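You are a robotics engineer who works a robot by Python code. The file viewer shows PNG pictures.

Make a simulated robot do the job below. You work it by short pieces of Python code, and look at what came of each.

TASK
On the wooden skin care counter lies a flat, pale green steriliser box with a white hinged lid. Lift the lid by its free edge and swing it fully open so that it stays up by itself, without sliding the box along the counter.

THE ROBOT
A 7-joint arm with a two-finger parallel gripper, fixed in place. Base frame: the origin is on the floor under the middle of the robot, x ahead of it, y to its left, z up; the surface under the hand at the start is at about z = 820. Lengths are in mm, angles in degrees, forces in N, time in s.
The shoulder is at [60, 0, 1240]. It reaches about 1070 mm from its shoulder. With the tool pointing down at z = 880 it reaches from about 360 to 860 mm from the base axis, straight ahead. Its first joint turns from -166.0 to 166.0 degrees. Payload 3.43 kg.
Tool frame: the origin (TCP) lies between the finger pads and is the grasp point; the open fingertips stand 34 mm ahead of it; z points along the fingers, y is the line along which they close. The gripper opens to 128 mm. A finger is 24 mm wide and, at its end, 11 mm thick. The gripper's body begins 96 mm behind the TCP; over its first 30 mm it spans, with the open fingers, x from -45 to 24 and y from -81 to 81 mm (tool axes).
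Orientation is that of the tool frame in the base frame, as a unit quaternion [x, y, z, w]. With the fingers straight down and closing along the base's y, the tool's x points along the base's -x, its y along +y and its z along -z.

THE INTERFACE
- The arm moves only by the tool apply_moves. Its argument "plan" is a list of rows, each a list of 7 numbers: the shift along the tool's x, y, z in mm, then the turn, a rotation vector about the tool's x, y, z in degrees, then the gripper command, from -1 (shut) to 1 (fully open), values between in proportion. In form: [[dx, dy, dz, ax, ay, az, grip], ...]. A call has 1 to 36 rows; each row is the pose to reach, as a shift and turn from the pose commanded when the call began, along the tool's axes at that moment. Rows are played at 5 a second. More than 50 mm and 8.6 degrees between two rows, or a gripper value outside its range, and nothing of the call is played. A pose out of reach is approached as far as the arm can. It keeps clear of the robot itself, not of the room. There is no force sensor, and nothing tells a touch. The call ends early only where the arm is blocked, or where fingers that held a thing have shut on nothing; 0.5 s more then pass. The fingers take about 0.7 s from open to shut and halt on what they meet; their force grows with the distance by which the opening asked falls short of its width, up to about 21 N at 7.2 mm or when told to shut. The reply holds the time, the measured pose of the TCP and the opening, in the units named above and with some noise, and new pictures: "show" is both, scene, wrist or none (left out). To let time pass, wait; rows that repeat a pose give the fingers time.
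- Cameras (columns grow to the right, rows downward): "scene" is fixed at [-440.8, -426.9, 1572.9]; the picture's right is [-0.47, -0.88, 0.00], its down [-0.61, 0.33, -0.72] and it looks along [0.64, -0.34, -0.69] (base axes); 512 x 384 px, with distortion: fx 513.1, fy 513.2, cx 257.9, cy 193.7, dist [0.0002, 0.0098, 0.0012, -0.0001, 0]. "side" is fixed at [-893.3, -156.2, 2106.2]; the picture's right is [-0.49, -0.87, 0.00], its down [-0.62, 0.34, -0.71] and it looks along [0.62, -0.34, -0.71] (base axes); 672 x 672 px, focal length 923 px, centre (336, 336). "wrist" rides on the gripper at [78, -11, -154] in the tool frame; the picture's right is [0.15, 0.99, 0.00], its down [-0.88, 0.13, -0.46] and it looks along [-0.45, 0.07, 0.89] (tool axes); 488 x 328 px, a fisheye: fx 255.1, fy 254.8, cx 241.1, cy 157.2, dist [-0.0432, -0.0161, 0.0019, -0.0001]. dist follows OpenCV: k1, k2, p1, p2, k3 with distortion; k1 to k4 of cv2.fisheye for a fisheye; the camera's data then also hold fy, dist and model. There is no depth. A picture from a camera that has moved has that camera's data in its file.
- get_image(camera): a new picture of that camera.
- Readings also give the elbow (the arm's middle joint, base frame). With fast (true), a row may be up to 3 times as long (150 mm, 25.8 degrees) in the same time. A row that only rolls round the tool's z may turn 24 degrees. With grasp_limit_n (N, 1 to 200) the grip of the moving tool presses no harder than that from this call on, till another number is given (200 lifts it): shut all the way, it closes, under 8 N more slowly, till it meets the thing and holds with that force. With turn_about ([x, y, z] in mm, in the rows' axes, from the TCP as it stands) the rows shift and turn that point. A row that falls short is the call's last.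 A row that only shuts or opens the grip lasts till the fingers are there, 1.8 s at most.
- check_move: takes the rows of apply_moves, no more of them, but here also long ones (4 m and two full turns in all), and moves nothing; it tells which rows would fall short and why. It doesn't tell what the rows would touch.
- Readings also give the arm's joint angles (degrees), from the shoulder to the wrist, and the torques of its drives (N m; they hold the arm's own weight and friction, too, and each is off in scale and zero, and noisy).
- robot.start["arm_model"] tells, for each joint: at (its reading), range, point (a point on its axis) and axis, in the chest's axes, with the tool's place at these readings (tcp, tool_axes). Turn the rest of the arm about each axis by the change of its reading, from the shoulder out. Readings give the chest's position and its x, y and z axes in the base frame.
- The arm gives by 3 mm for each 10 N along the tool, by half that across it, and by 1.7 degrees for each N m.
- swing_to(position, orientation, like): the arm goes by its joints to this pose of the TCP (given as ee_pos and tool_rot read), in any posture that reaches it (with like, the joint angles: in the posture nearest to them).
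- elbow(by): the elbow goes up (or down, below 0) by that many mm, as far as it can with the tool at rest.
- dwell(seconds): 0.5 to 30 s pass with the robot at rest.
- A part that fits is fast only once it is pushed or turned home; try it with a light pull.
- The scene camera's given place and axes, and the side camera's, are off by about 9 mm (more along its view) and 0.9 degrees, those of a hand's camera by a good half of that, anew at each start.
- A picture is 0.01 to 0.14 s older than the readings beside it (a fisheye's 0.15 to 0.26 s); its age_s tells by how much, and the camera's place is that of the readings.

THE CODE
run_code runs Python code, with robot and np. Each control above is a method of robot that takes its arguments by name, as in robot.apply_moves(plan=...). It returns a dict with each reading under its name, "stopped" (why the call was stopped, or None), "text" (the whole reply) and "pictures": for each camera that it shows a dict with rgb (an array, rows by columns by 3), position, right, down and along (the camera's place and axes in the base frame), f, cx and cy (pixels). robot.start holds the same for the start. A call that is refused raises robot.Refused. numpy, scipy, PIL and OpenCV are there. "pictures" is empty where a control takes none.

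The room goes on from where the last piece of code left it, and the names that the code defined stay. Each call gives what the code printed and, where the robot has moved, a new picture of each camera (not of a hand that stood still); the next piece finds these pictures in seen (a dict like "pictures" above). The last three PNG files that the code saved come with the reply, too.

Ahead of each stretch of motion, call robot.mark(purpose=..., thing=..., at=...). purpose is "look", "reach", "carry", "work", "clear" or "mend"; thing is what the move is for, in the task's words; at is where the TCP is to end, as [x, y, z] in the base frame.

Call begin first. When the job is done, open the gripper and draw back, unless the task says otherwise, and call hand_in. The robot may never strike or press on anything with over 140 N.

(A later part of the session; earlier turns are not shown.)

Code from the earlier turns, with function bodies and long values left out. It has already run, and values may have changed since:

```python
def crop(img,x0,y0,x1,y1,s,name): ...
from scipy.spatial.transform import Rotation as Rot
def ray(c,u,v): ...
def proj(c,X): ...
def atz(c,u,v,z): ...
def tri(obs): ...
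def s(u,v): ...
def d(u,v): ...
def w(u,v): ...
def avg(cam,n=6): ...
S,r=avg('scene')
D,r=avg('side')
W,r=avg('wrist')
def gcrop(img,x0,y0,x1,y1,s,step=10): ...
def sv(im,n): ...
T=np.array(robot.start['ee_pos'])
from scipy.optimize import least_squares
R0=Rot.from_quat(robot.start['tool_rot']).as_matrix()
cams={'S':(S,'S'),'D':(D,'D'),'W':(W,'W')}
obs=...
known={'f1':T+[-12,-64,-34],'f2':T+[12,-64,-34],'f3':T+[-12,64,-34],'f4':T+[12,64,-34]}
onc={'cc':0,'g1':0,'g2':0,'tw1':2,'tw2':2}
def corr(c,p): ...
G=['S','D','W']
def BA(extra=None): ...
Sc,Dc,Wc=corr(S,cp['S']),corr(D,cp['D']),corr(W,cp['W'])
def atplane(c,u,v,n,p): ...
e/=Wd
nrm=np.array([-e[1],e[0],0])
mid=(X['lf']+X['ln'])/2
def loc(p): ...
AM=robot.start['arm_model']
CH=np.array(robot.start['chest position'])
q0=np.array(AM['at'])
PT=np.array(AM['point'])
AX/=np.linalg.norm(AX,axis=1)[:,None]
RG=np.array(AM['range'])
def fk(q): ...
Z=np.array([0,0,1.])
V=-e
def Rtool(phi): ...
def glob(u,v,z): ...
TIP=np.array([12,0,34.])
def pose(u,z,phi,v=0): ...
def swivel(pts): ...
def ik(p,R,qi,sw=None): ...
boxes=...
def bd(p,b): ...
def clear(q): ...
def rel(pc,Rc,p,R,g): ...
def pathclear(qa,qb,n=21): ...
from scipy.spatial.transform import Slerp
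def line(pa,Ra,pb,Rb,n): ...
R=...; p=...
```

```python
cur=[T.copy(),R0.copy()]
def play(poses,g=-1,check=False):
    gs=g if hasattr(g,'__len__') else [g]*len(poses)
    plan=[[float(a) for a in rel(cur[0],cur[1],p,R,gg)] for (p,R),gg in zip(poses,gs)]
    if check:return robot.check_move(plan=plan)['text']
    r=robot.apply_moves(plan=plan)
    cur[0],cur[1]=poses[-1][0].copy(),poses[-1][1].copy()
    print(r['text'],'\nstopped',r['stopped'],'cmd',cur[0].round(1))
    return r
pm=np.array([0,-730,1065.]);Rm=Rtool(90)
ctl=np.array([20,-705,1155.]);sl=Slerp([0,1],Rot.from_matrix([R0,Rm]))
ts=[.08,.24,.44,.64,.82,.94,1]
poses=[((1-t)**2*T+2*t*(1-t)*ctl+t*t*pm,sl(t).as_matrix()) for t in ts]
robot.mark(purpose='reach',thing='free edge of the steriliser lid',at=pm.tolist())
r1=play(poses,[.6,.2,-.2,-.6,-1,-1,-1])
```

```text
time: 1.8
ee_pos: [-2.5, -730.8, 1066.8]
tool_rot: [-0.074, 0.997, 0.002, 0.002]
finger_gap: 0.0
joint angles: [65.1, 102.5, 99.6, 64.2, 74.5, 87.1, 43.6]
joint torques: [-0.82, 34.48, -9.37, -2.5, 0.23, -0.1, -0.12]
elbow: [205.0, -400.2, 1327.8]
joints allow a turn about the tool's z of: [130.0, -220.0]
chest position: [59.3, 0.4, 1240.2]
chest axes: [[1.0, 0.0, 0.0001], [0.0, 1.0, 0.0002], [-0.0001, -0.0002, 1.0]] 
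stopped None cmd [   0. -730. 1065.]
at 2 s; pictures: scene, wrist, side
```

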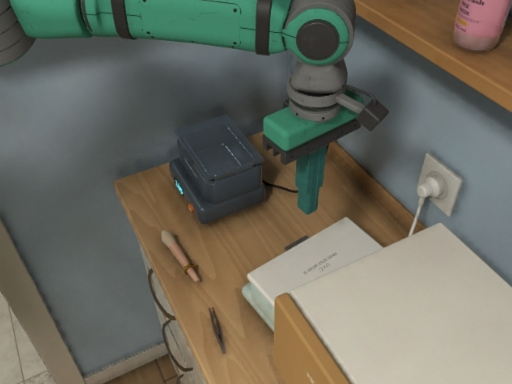

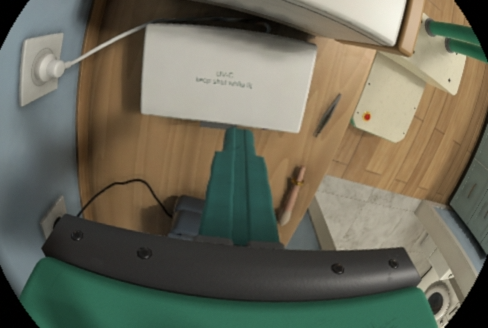

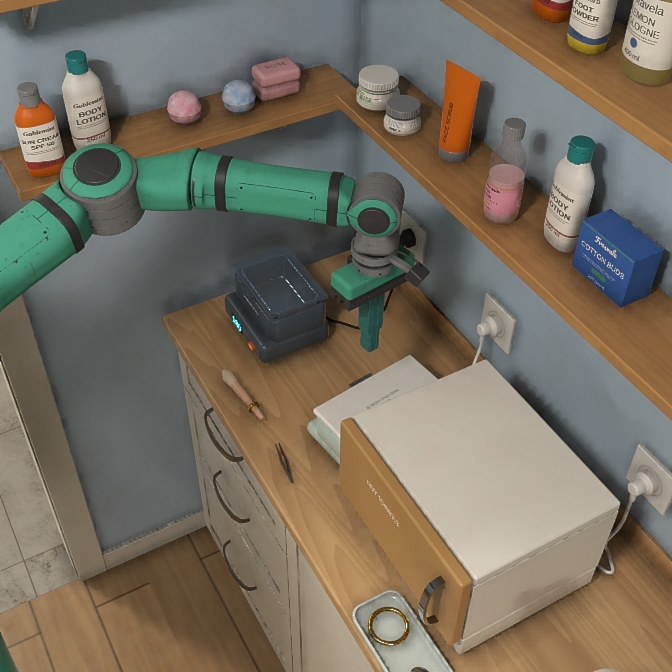

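```python
W1,_=avg('wrist');S1,_=avg('scene');D1,_=avg('side')
print(W1['position'])
im=W1['rgb']
sv(gcrop(im,130,0,340,150,7),'c.png')
g=(255*(im/255.)**.55).astype(np.uint8)
sv(gcrop(g,140,0,340,60,8),'a.png')
a=gcrop(S1['rgb'],280,170,340,220,10);b=gcrop(D1['rgb'],340,310,400,360,10)
sv(np.hstack([a,b]),'b.png')
```

```text
[ -77.4 -754.2 1218.9]
at 2 s; pictures: c.png, a.png, b.png
```

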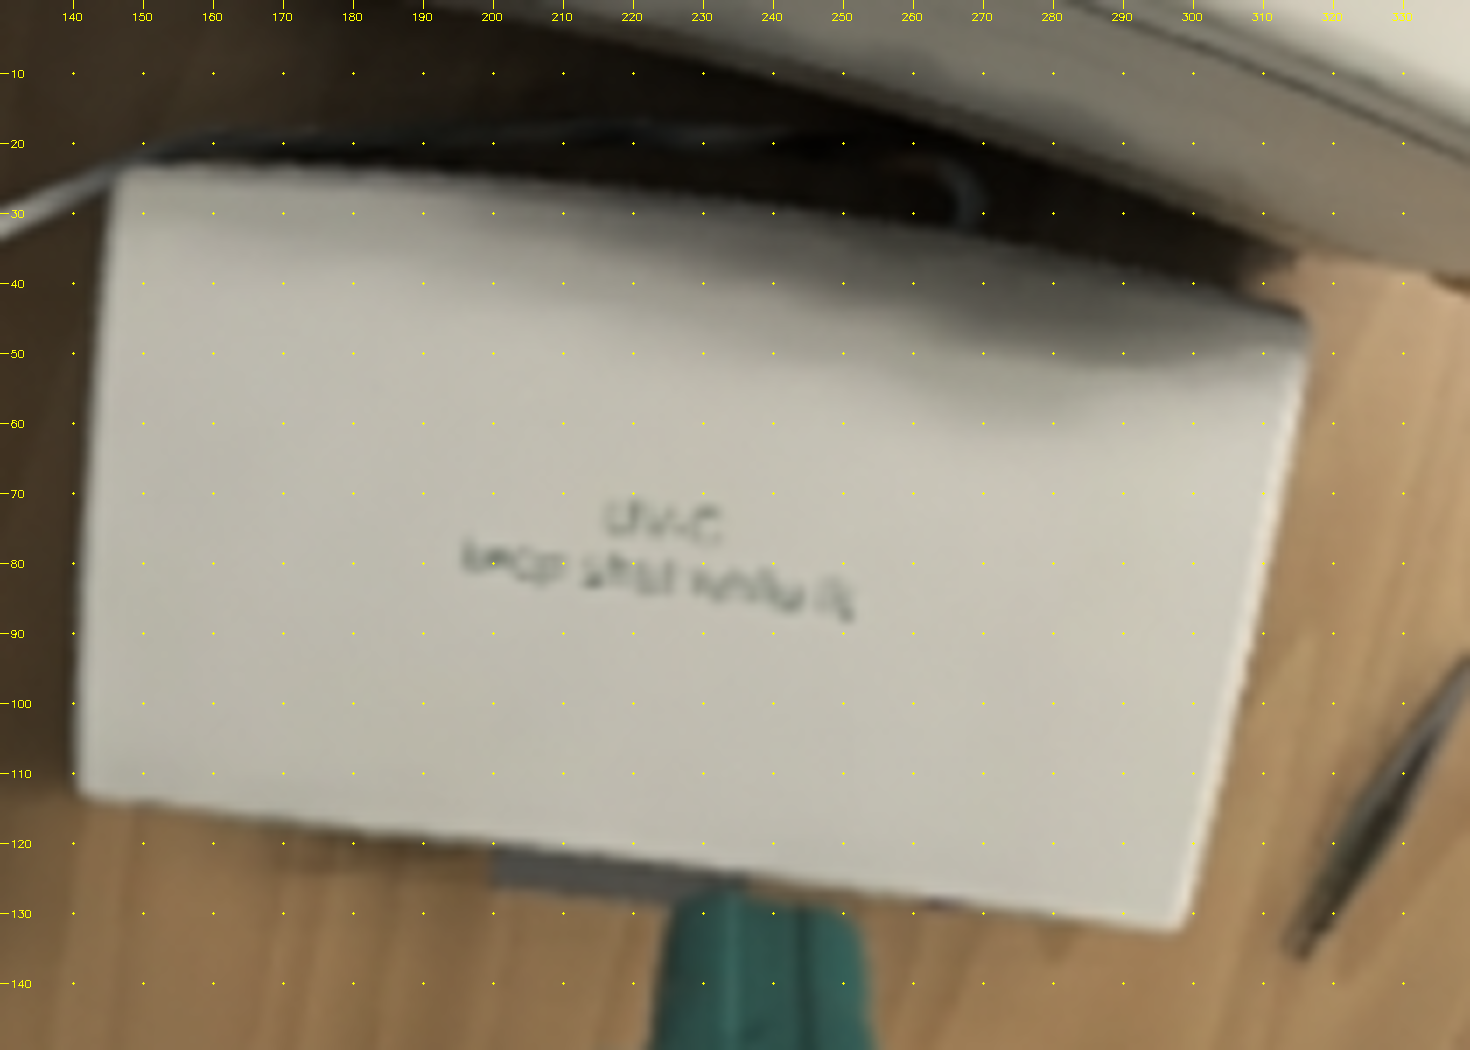

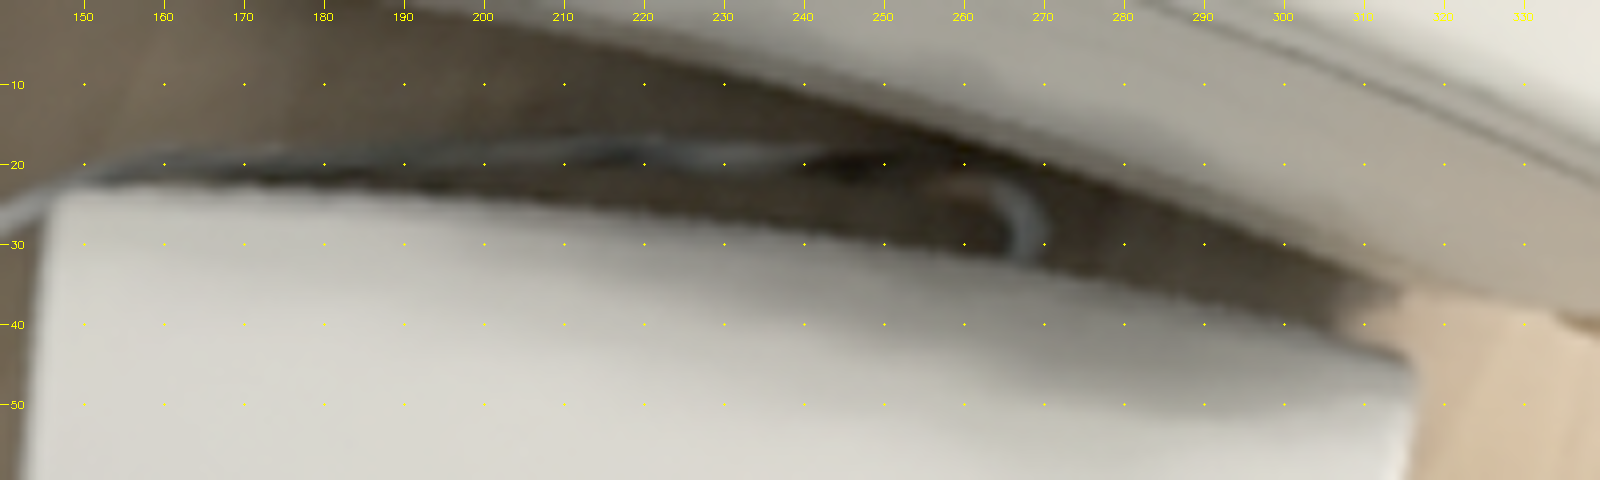

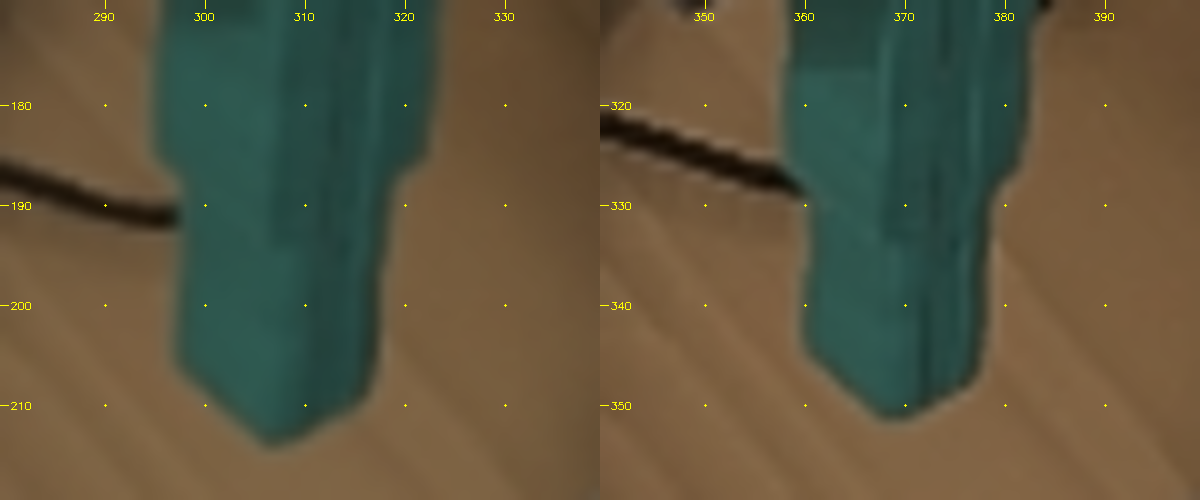

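```python
cams['W1']=(W1,'W')
for n,uv in dict(ln=(299,133),lf=(140.3,113.5),tf=(199.8,126),k=(195.5,79.3),it=(251.5,86),tw2=(314.5,136.5)).items():obs[n]['W1']=uv
T1=np.array(r1['ee_pos']);R1=Rot.from_quat(r1['tool_rot']).as_matrix()
print('fk',fk(np.array(r1['joint angles']))[0])
print(proj(Sc,[T1+R1@[12,11,34],T1+R1@[12,-11,34],T1+R1@[-12,11,34]]).round(1),proj(Dc,[T1+R1@[12,11,34],T1+R1@[12,-11,34],T1+R1@[-12,11,34]]).round(1))
obs['f5']=dict(S=(311.5,212.3),D=(372.3,350),W1=(238.5,128));known['f5']=T1+R1@[12,0,34]
cp,zc,X=BA()
print({k:v.round(2) for k,v in cp.items()},zc)
Sc,Dc,Wc,W1c=corr(S,cp['S']),corr(D,cp['D']),corr(W,cp['W']),corr(W1,cp['W'])
e=(X['lf']-X['ln']);e[2]=0;Wd=np.linalg.norm(e);e/=Wd;V=-e
nrm=np.array([-e[1],e[0],0]);mid=(X['lf']+X['ln'])/2
print(Wd,nrm,mid)
for n in ('tn','tf','k','it','u2','wa2'):print(n,loc(X[n]),X[n].round(1))
print(X['f5']-known['f5'])
for uv in((146,23),(317,44),(230,27.3)):print('rear',loc(atz(W1c,*uv,mid[2])),atz(W1c,*uv,mid[2]).round())
print('warmer foot',atz(W1c,315,35,825).round(),atz(W1c,220,5,825).round())
print('btn',loc(tri([(Wc,222,62.5),(W1c,264,129.5)])[0]))
```

```text
fk [  -3.20424191 -730.21551037 1067.46978756]
[[307.1 215.7]
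 [318.6 209.3]
 [296.6 206.3]] [[368.8 353.8]
 [379.3 348. ]
 [359.5 345.3]]
S rms 0.32 [('w2', [0.2, 1.5]), ('f5', [-0.4, -1.0])]
D rms 0.28 []
W rms 0.31 []
W1 rms 0.74 [('ln', [0.1, 1.6]), ('tw2', [-0.1, 1.8])]
{'S': array([ -1.2 ,   3.97, -13.18,   0.05,  -0.61,   0.22]), 'D': array([ -2.95,  -3.04, -21.52,   0.1 ,   0.77,  -0.5 ]), 'W': array([ 3.04, -1.87, -2.  ,  0.29, -0.04,  0.14])} 813.7646786963587
219.35493670284234 [0.98955939 0.14412566 0.        ] [  33.14043123 -747.66499609  903.77013546]
tn [12.2 24.3 -5.2] [  41.7 -721.9  898.6]
tf [ 10.9 -25.1  -5.2] [  47.6 -770.9  898.6]
k [-54.2 -36.4   0. ] [ -15.3 -791.5  903.8]
it [-54.2  35.4   0. ] [ -25.6 -720.4  903.8]
u2 [184.8 -61.5  34.6] [ 224.8 -781.9  938.4]
wa2 [-139.1  136.8  130.3] [-124.2 -632.4 1034.1]
[ 0.36250627 -0.75266076 -0.59393634]
rear [-125.  -110.1    0. ] [ -75. -875.  904.]
rear [-125.3  107.1    0. ] [-106. -660.  904.]
rear [-125.8   -2.3    0. ] [ -91. -768.  904.]
warmer foot [-125. -645.  825.] [-125. -797.  825.]
btn [ 23.1  69.8 -61.9]
at 2 s; pictures: none, as the robot has not moved
```

```python
q1=np.array(r1['joint angles'])
pp,Rp=pose(32,918,43)
q2,er=ik(pp,Rp,q1,-62);print(q2.round(1),er,pathclear(q1,q2))
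for t in np.linspace(0,1,11):
    p,R,pts,_=fk(q1+(q2-q1)*t);print(loc(p+R@TIP)+[0,0,mid[2]],loc(p+R@[-12,0,34])+[0,0,mid[2]],pts[3].round())
```

```text
[ 58.   56.3  33.7  57.6 104.   97.3  74. ] 4.367339470334844e-13 {'shelfx': 45, 'bottles': 77, 'shelfy': 61, 'cleaner': 21, 'warmer': 142, 'counter': 145}
[ -45.4          22.5        1033.47013546] [ -21.4          22.6        1033.47013546] [ 202. -402. 1328.]
[ -62.2          23.3        1026.47013546] [ -38.3          22.2        1024.47013546] [ 209. -405. 1298.]
[ -73.5          22.5        1021.27013546] [ -50.           20.5        1017.17013546] [ 215. -406. 1268.]
[ -79.           20.         1016.77013546] [ -56.           17.4        1010.57013546] [ 221. -405. 1237.]
[ -78.6          16.1        1011.77013546] [ -56.3          13.1        1003.57013546] [ 227. -401. 1207.]
[ -72.4          11.2        1005.27013546] [-50.8          8.2        995.17013546] [ 232. -395. 1176.]
[-60.5          5.9        996.07013546] [-39.9          3.2        984.17013546] [ 236. -387. 1146.]
[-43.4          1.2        983.47013546] [-23.8         -1.1        969.87013546] [ 239. -377. 1115.]
[-21.8         -2.1        966.47013546] [ -3.2         -3.8        951.47013546] [ 241. -365. 1086.]
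[  3.7         -2.8        944.77013546] [ 21.2         -3.8        928.37013546] [ 242. -350. 1056.]
[ 32.           0.         917.97013546] [ 48.4          0.         900.47013546] [ 242. -334. 1027.]
at 2 s; pictures: none, as the robot has not moved
```

```python
robot.mark(purpose='reach',thing='free edge of the steriliser lid',at=pp.round(1).tolist())
r2=robot.swing_to(position=pp.tolist(),orientation=Rot.from_matrix(Rp).as_quat().tolist(),like=q2.tolist())
print(r2['text'],r2['stopped'],pp)
cur=[pp.copy(),Rp.copy()]
W2,_=avg('wrist');S2,_=avg('scene');D2,_=avg('side')
sv(gcrop(W2['rgb'],90,0,380,200,5),'c.png')
a=gcrop(S2['rgb'],240,185,360,300,7);b=gcrop(D2['rgb'],300,325,420,440,7)
sv(np.hstack([a,b]),'b.png')
```

```text
time: 4.8
ee_pos: [98.1, -738.2, 933.2]
tool_rot: [-0.065, 0.915, -0.028, -0.398]
finger_gap: 0.0
joint angles: [56.5, 57.1, 37.4, 57.8, 101.1, 95.7, 73.6]
joint torques: [0.1, 32.78, -4.53, 9.44, -0.88, -0.39, -0.15]
elbow: [249.3, -335.2, 1031.5]
chest position: [59.3, 0.5, 1240.1]
chest axes: [[1.0, 0.0, 0.0001], [0.0, 1.0, 0.0001], [-0.0001, -0.0001, 1.0]] None [  97.51127596 -738.28962128  932.41169982]
at 5 s; pictures: scene, wrist, side, c.png, b.png
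```

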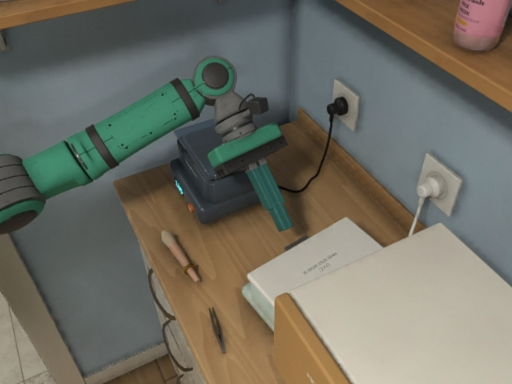

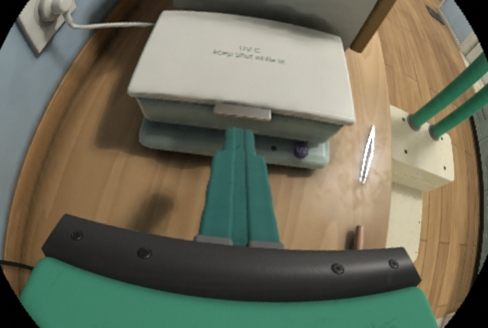

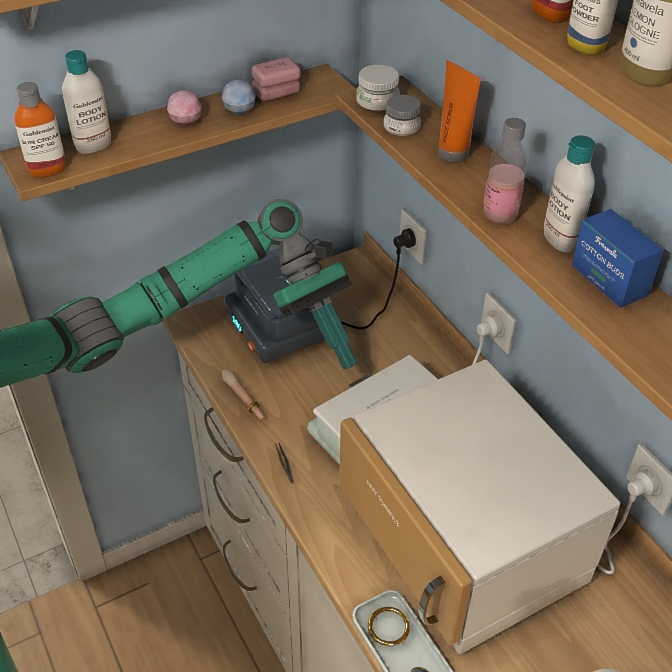

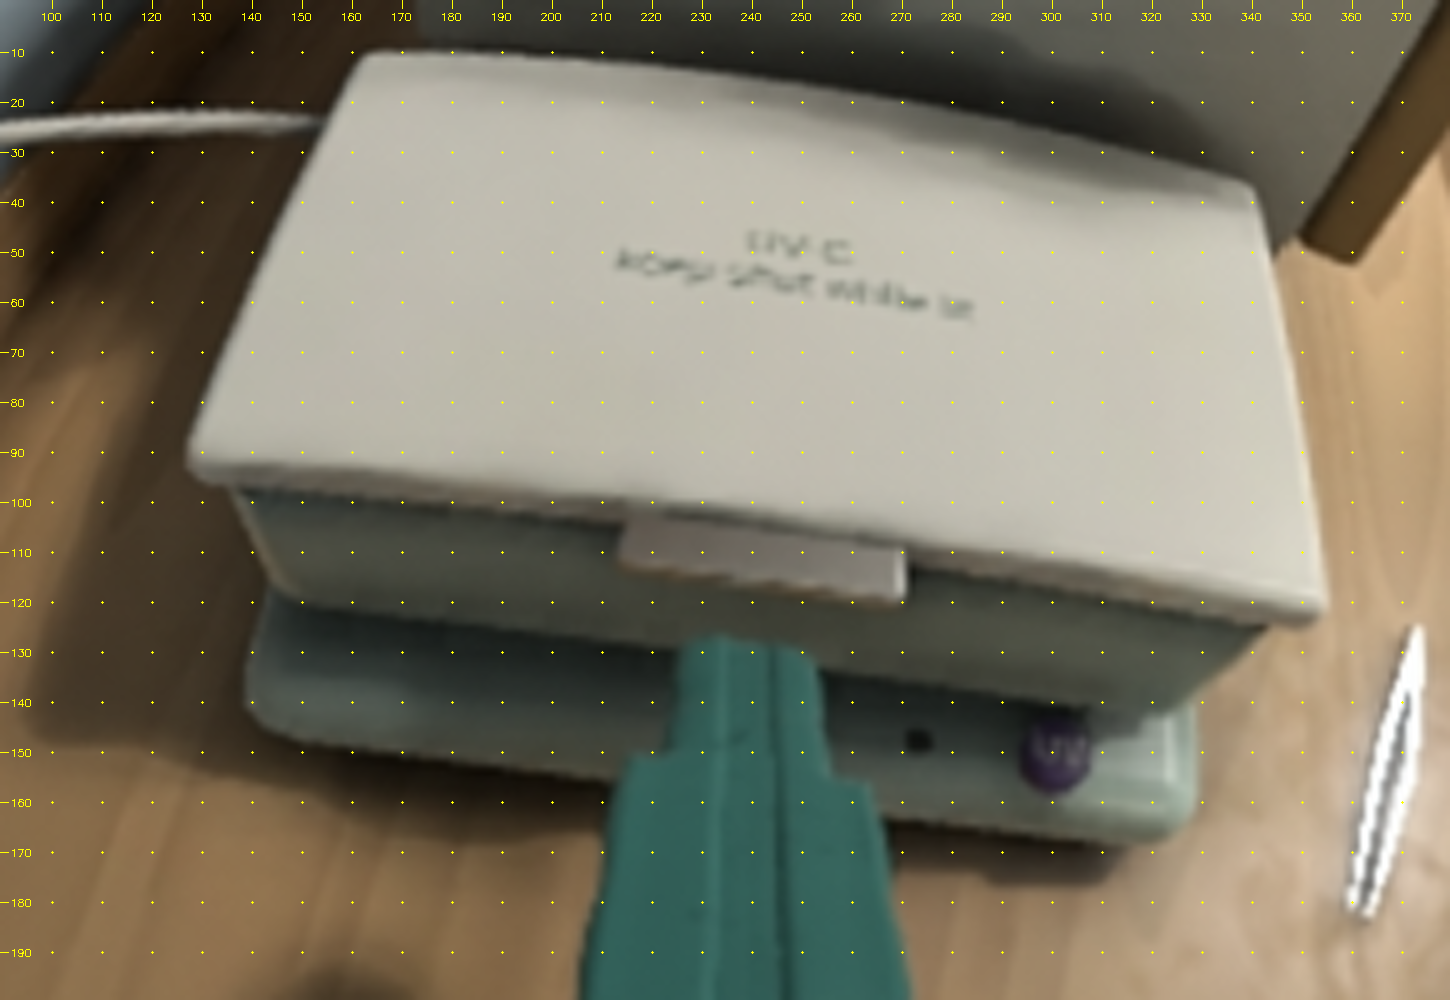

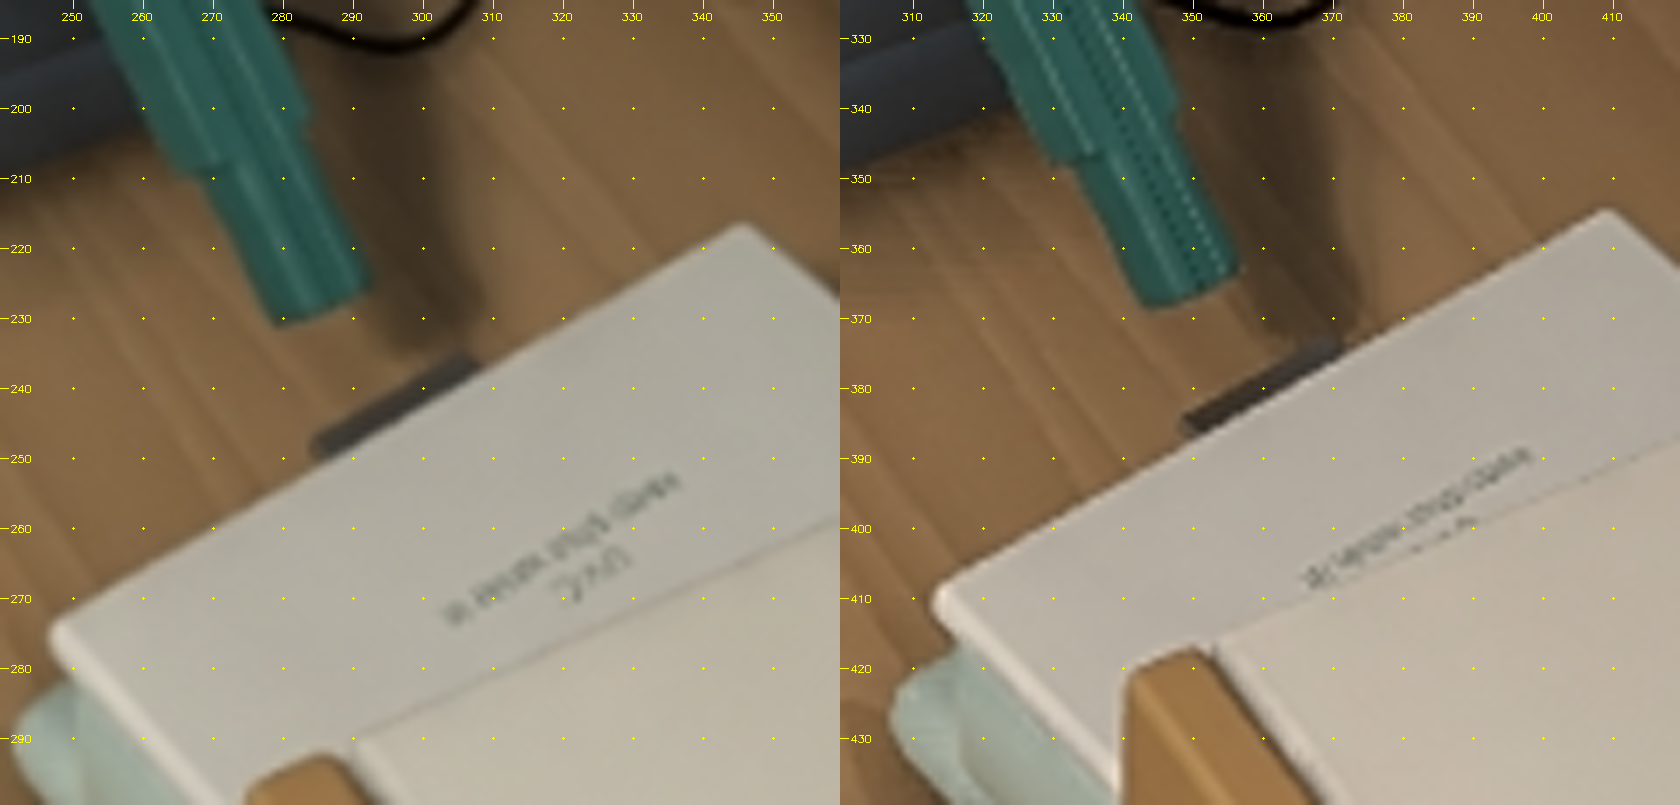

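```python
cams['W2']=(W2,'W')
for n,uv in dict(ln=(355.5,120),lf=(126.8,90.5),tf=(213,111),tn=(271,118.5),k=(213,51.7),it=(284,61.5),tw2=(361.5,182.5),tw1=(373.5,124.5)).items():obs[n]['W2']=uv
obs['rf']=dict(W1=(146,23),W2=(162.5,10));obs['rn']=dict(W1=(317,44),W2=(340.5,36.3))
obs['led']=dict(W=(206,58.7),W2=(273.3,147.7));obs['btn']=dict(W=(222,58),W2=(301,149.5))
T2=np.array(r2['ee_pos']);R2=Rot.from_quat(r2['tool_rot']).as_matrix()
obs['f6']=dict(S=(286,228.7),D=(350,366.7),W2=(238.5,127.5));known['f6']=T2+R2@[12,0,34]
obs['f5']['W1']=(238.5,127.5)
def BA2():
    names=list(obs);views=[k for k in cams if k[0]=='W']
    X0=[known[n] if n in known else tri([(cams[k][0],*uv) for k,uv in obs[n].items()])[0] for n in names]
    m=19+6*len(views)
    def unpack(x):
        cp={g:x[6*i:6*i+6] for i,g in enumerate(G)};vp={k:x[19+6*i:25+6*i] for i,k in enumerate(views)}
        return cp,vp,x[18],dict(zip(names,x[m:].reshape(-1,3)))
    def f(x,verb=False):
        cp,vp,zc,X=unpack(x);r=[]
        for g in G:r+=list(cp[g]/((.55 if g=='W' else 1)*np.array([6,6,12,.55,.55,.55])))
        for k in vp:r+=list(vp[k]/[.7,.7,.7,.15,.15,.15])
        r.append((zc-820)/5)
        for k,(c,g) in cams.items():
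            ns=[n for n in names if k in obs[n]]
            ee=proj(corr(c,cp[g]+vp.get(k,0)),[X[n] for n in ns])-np.array([obs[n][k] for n in ns])
            if verb:print(k,'rms',np.sqrt((ee**2).mean()).round(2),[(n,a.round(1).tolist()) for n,a in zip(ns,ee) if abs(a).max()>1])
            r+=list(ee.ravel()/.6)
        for n in known:r+=list((X[n]-known[n])/1.)
        for n in onc:r.append((X[n][2]-zc-onc[n])/1.)
        for n in('lf','k','it','rf','rn'):r.append((X['ln'][2]-X[n][2])/.8)
        r.append((X['tn'][2]-X['tf'][2])/.5);r.append((X['wa1'][2]-X['wa2'][2])/.5)
        return np.array(r)
    x0=np.r_[np.zeros(m),np.ravel(X0)];x0[18]=820
    sol=least_squares(f,x0,x_scale='jac');f(sol.x,True);return unpack(sol.x)
cp,vp,zc,X=BA2()
print({k:v.round(2) for k,v in cp.items()},{k:v.round(2) for k,v in vp.items()},zc)
Sc,Dc,W2c=corr(S,cp['S']),corr(D,cp['D']),corr(W2,cp['W']+vp['W2'])
e=(X['lf']-X['ln']);e[2]=0;Wd=np.linalg.norm(e);e/=Wd;V=-e
nrm=np.array([-e[1],e[0],0]);mid=(X['lf']+X['ln'])/2
def loc(p):q=np.array(p)-mid;return np.array([q@nrm,q@V,p[2]]).round(1)
print(Wd,nrm,mid)
for n in ('tn','tf','k','it','rf','rn','led','btn','u2','wa2','f6'):print(n,loc(X[n]),X[n].round(1))
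print('tip known',loc(known['f6']),'cmd',loc(cur[0]+cur[1]@TIP))
zl=X['led'][2]
print('wall foot',[loc(atz(W2c,u,v,zl)) for u,v in((160,121.5),(210,127.5),(280,137))])
for uw in(-3,-5,-7):print(uw,'wall top',loc(atplane(W2c,290,116,nrm,glob(uw,0,0))))
print('lid bottom',loc(atplane(W2c,290,116,nrm,glob(0,0,0))),'tab bottom',loc(atplane(W2c,241,117.5,nrm,X['tn'])))
sv(gcrop(W2['rgb'],195,90,295,150,12),'c.png')
```

```text
S rms 0.39 [('w2', [0.3, 1.1]), ('f6', [1.9, -0.8])]
D rms 0.4 [('f6', [1.9, -0.8])]
W rms 0.29 []
W1 rms 0.44 []
W2 rms 0.47 [('f6', [1.4, 0.6])]
{'S': array([-3.  ,  5.31, -0.66,  0.25, -0.53,  0.19]), 'D': array([-5.53,  0.32,  4.66,  0.29,  0.85, -0.54]), 'W': array([ 4.23, -2.46,  1.32,  0.01, -0.25,  0.17])} {'W': array([-0.34, -0.29, -0.1 ,  0.2 ,  0.05, -0.08]), 'W1': array([ 0.31,  0.76, -0.5 , -0.3 ,  0.04,  0.07]), 'W2': array([ 0.22, -0.58,  0.62,  0.1 , -0.15,  0.05])} 820.3024703680878
216.11137284316254 [0.98887875 0.14872395 0.        ] [  34.65099206 -746.33840312  907.32235342]
tn [ 11.2  25.  903.1] [  42.  -719.9  903.1]
tf [ 10.7 -24.7 902.9] [  48.9 -769.1  902.9]
k [-53.7 -35.  907.9] [ -13.2 -789.   907.9]
it [-53.5  35.5 908.1] [ -23.5 -719.2  908.1]
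rf [-122.5 -107.6  907.1] [ -70.5 -870.9  907.1]
rn [-120.9  107.7  907.1] [-101.  -657.8  907.1]
led [ 14.6  39.6 848.1] [  43.2 -705.   848.1]
btn [ 14.   69.3 852.1] [  38.2 -675.7  852.1]
u2 [180.  -60.7 943.2] [ 221.7 -779.6  943.2]
wa2 [-137.1  135.9 1035.9] [-121.1 -632.3 1035.9]
f6 [ 3.170e+01 -8.000e-01  9.174e+02] [  66.1 -742.4  917.4]
tip known [ 30.9  -1.1 918.8] cmd [ 30.3  -1.2 918. ]
wall foot [array([ 1.000e-01, -8.560e+01,  8.481e+02]), array([ 6.000e-01, -2.950e+01,  8.481e+02]), array([  1.1,  46.6, 848.1])]
-3 wall top [ -3.   46.6 888.6]
-5 wall top [ -5.   47.6 885.2]
-7 wall top [ -7.   48.5 881.9]
lid bottom [  0.   45.3 893.6] tab bottom [ 11.2   0.  897.6]
at 5 s; pictures: c.png
```

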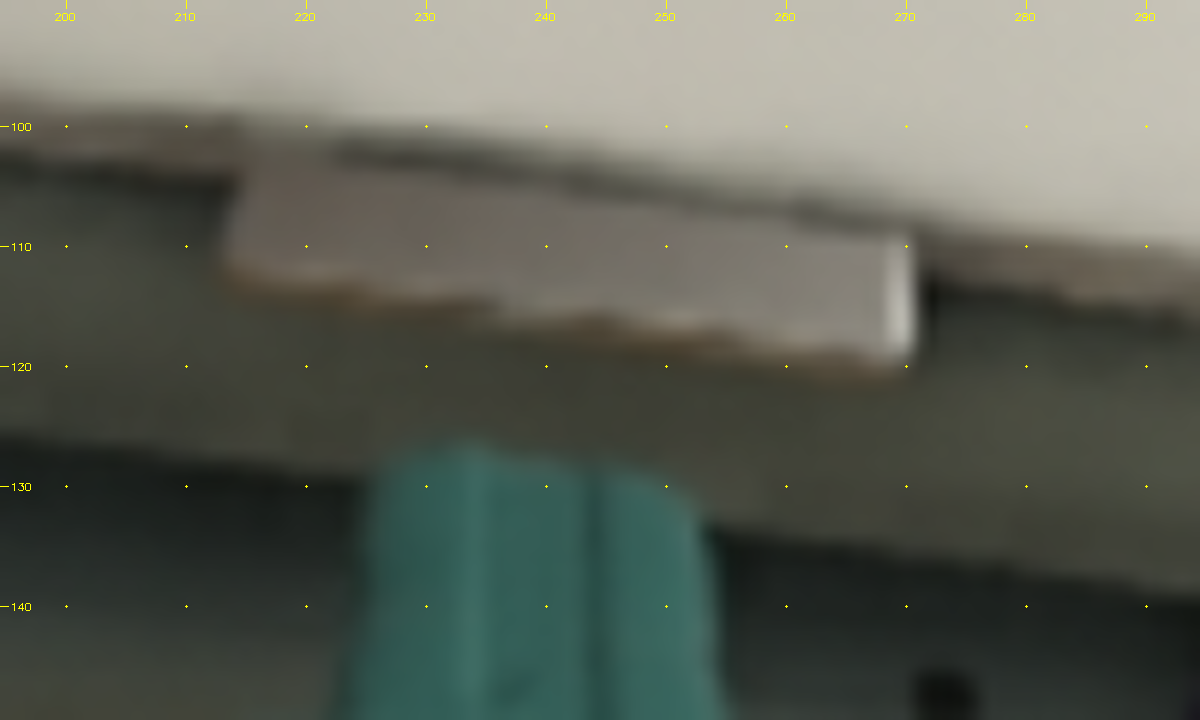

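```python
poses=[pose(u,z,43) for u,z in((27,911),(20,901),(12,893),(6,888.5),(2.5,887))]
robot.mark(purpose='reach',thing='tab on the free edge of the steriliser lid',at=poses[-1][0].round(1).tolist())
r3=play(poses)
def tipof(r):return loc(np.array(r['ee_pos'])+Rot.from_quat(r['tool_rot']).as_matrix()@TIP)
print(tipof(r3))
W3,_=avg('wrist');S3,_=avg('scene');D3,_=avg('side')
sv(gcrop(W3['rgb'],90,20,390,220,5),'c.png')
a=gcrop(S3['rgb'],240,185,360,300,7);b=gcrop(D3['rgb'],300,325,420,440,7)
sv(np.hstack([a,b]),'b.png')
W3c=corr(W3,cp['W'])
print({n:proj(W3c,X[n])[0].round(1).tolist() for n in('ln','lf','tn','tf','rn','rf','led','btn')})
```

```text
time: 6.2
ee_pos: [70.7, -740.6, 900.0]
tool_rot: [-0.069, 0.915, -0.03, -0.397]
finger_gap: 0.0
joint angles: [57.9, 54.9, 38.9, 57.7, 102.1, 92.3, 73.7]
joint torques: [-0.14, 34.16, -5.23, 8.83, -0.93, -0.45, -0.11]
elbow: [235.7, -331.2, 1017.2]
joints allow a turn about the tool's z of: [90.0, -250.0]
chest position: [59.3, 0.4, 1240.1]
chest axes: [[1.0, 0.0, 0.0001], [0.0, 1.0, 0.0002], [-0.0001, -0.0002, 1.0]] 
stopped None cmd [  69.8 -741.1  901.4]
[3.500e+00 3.000e-01 8.855e+02]
{'ln': [374.0, 132.3], 'lf': [103.7, 95.4], 'tn': [274.5, 130.4], 'tf': [204.6, 120.5], 'rn': [352.7, 32.8], 'rf': [151.3, 1.8], 'led': [276.4, 162.0], 'btn': [308.5, 164.1]}
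at 6 s; pictures: scene, wrist, side, c.png, b.png
```

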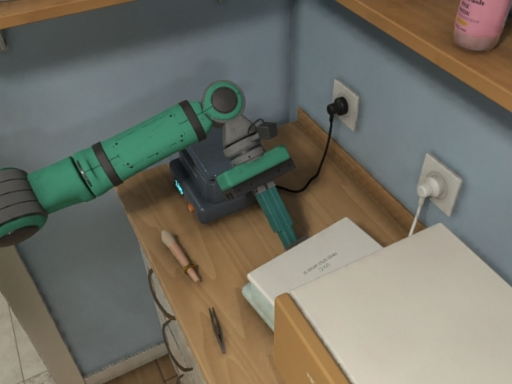

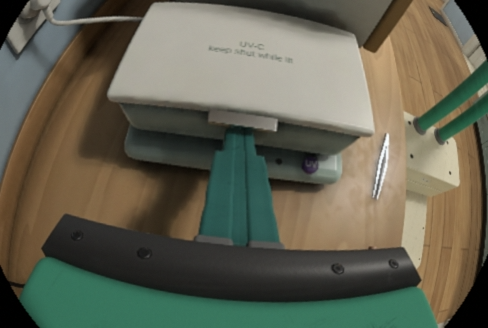

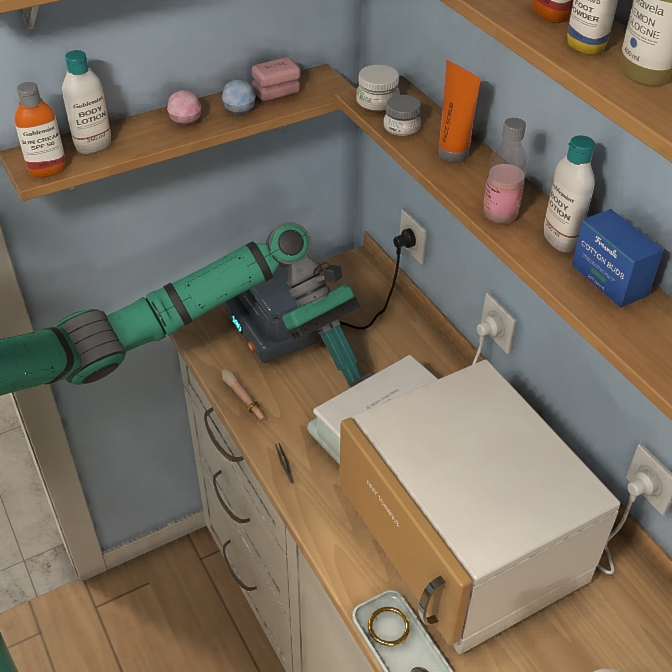

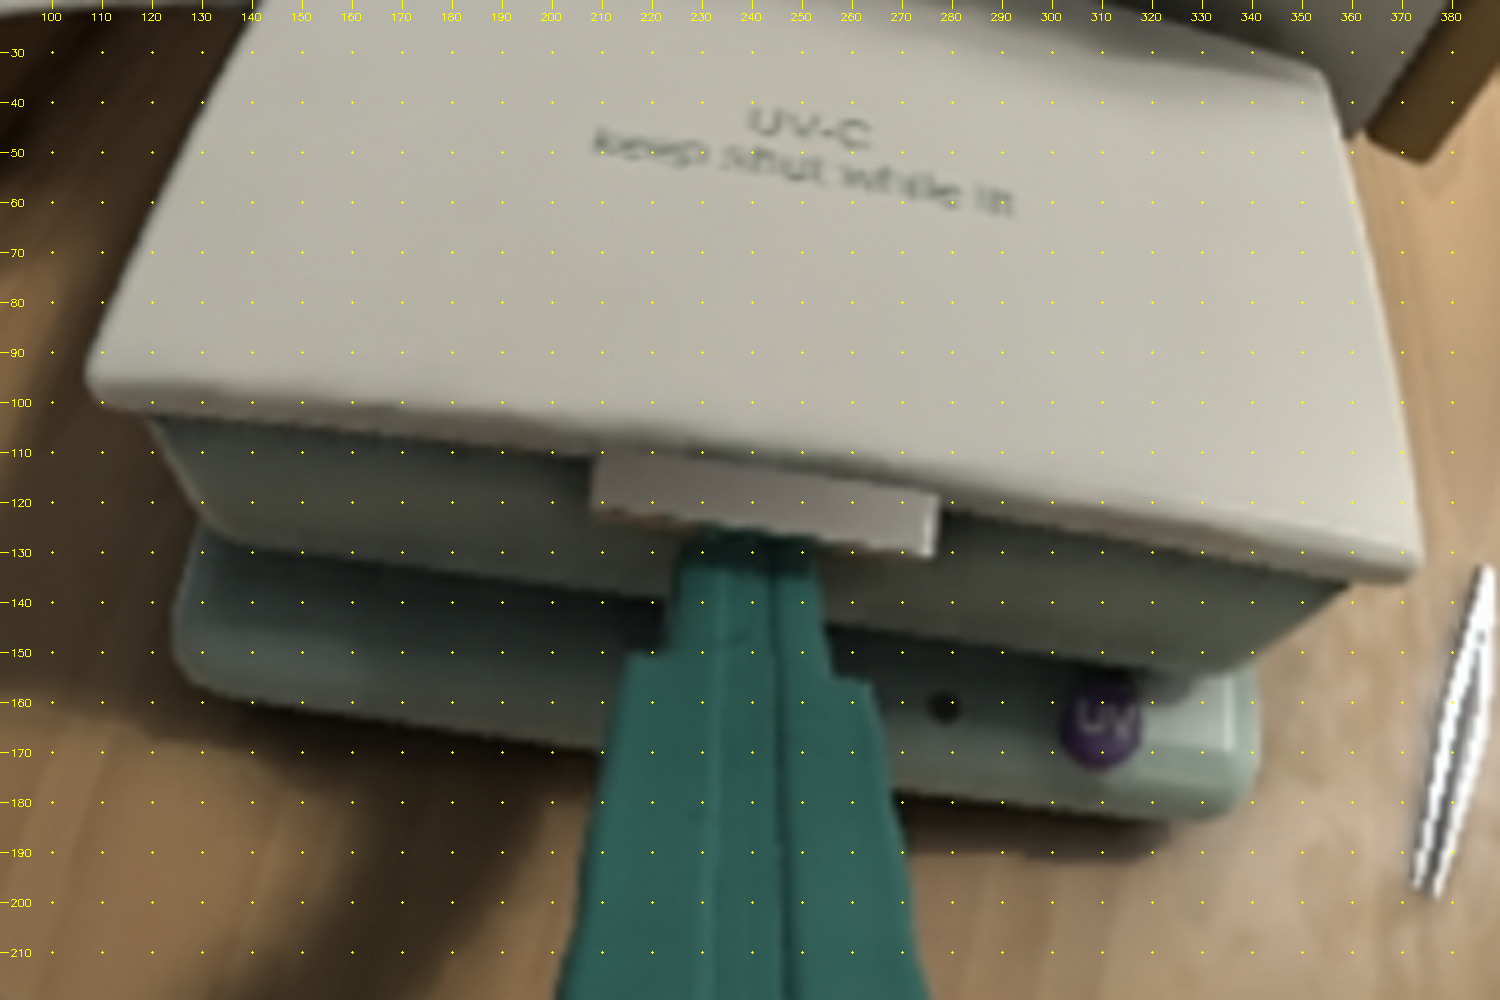

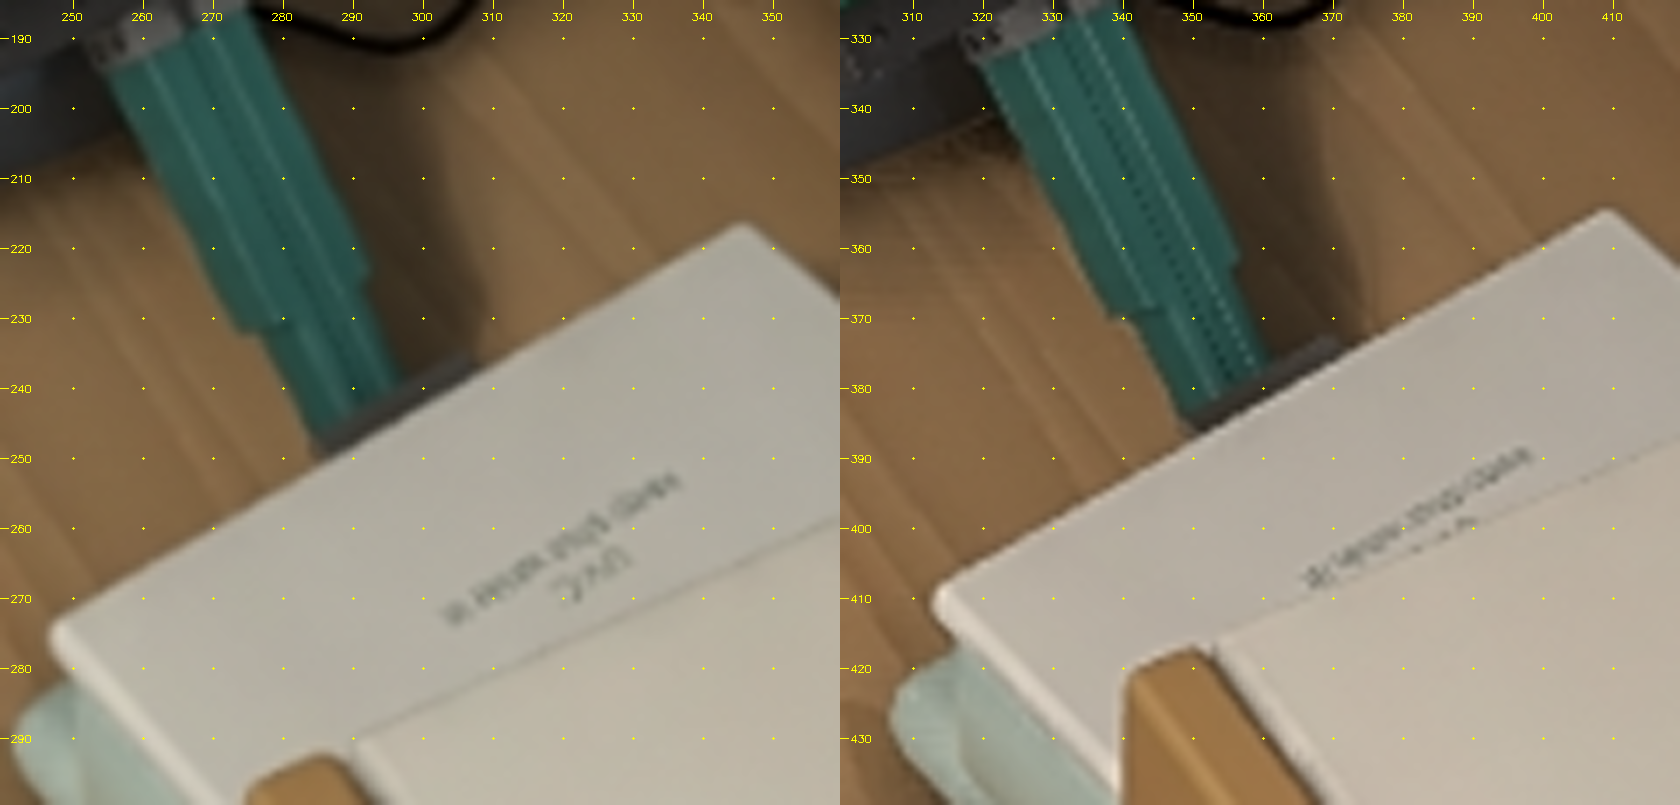

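```python
H=np.array([-119.5,898.]);RE=130.5
def cs(a):a=np.radians(a);return np.array([np.cos(a),np.sin(a)])
def arc(th,phi,s_):
    t=H+RE*cs(th)-s_*cs(phi);return pose(t[0],t[1],phi)
ths=[-.3,1,3,6,10,14.5,19,23.5,28,32,35]
poses=[arc(th,43,12-max(th,0)/35) for th in ths]
robot.mark(purpose='work',thing='steriliser lid',at=poses[-1][0].round(1).tolist())
r4=play(poses);print(tipof(r4),loc(cur[0]+cur[1]@TIP))
def look():
    Wn,_=avg('wrist');Sn,_=avg('scene');Dn,_=avg('side')
    sv(gcrop(Wn['rgb'],80,40,400,260,5),'c.png')
    a=gcrop(Sn['rgb'],230,160,410,340,5);b=gcrop(Dn['rgb'],295,295,475,475,5)
    sv(np.hstack([a,b]),'b.png');return Wn,Sn,Dn
W4,S4,D4=look()
```

```text
time: 8.6
ee_pos: [47.0, -745.1, 979.4]
tool_rot: [-0.068, 0.915, -0.029, -0.396]
finger_gap: 0.0
joint angles: [59.2, 58.6, 37.6, 62.9, 100.6, 95.2, 65.3]
joint torques: [-0.2, 33.37, -5.36, 8.33, -0.84, -0.51, -0.11]
elbow: [233.8, -345.7, 1040.5]
joints allow a turn about the tool's z of: [100.0, -240.0]
chest position: [59.2, 0.5, 1240.2]
chest axes: [[1.0, 0.0, 0.0001], [0.0, 1.0, 0.0001], [-0.0001, -0.0001, 1.0]] 
stopped None cmd [  46.9 -744.5  979.8]
[-2.060e+01 -6.000e-01  9.649e+02] [-20.6   0.  965.3]
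at 9 s; pictures: scene, wrist, side, c.png, b.png
```

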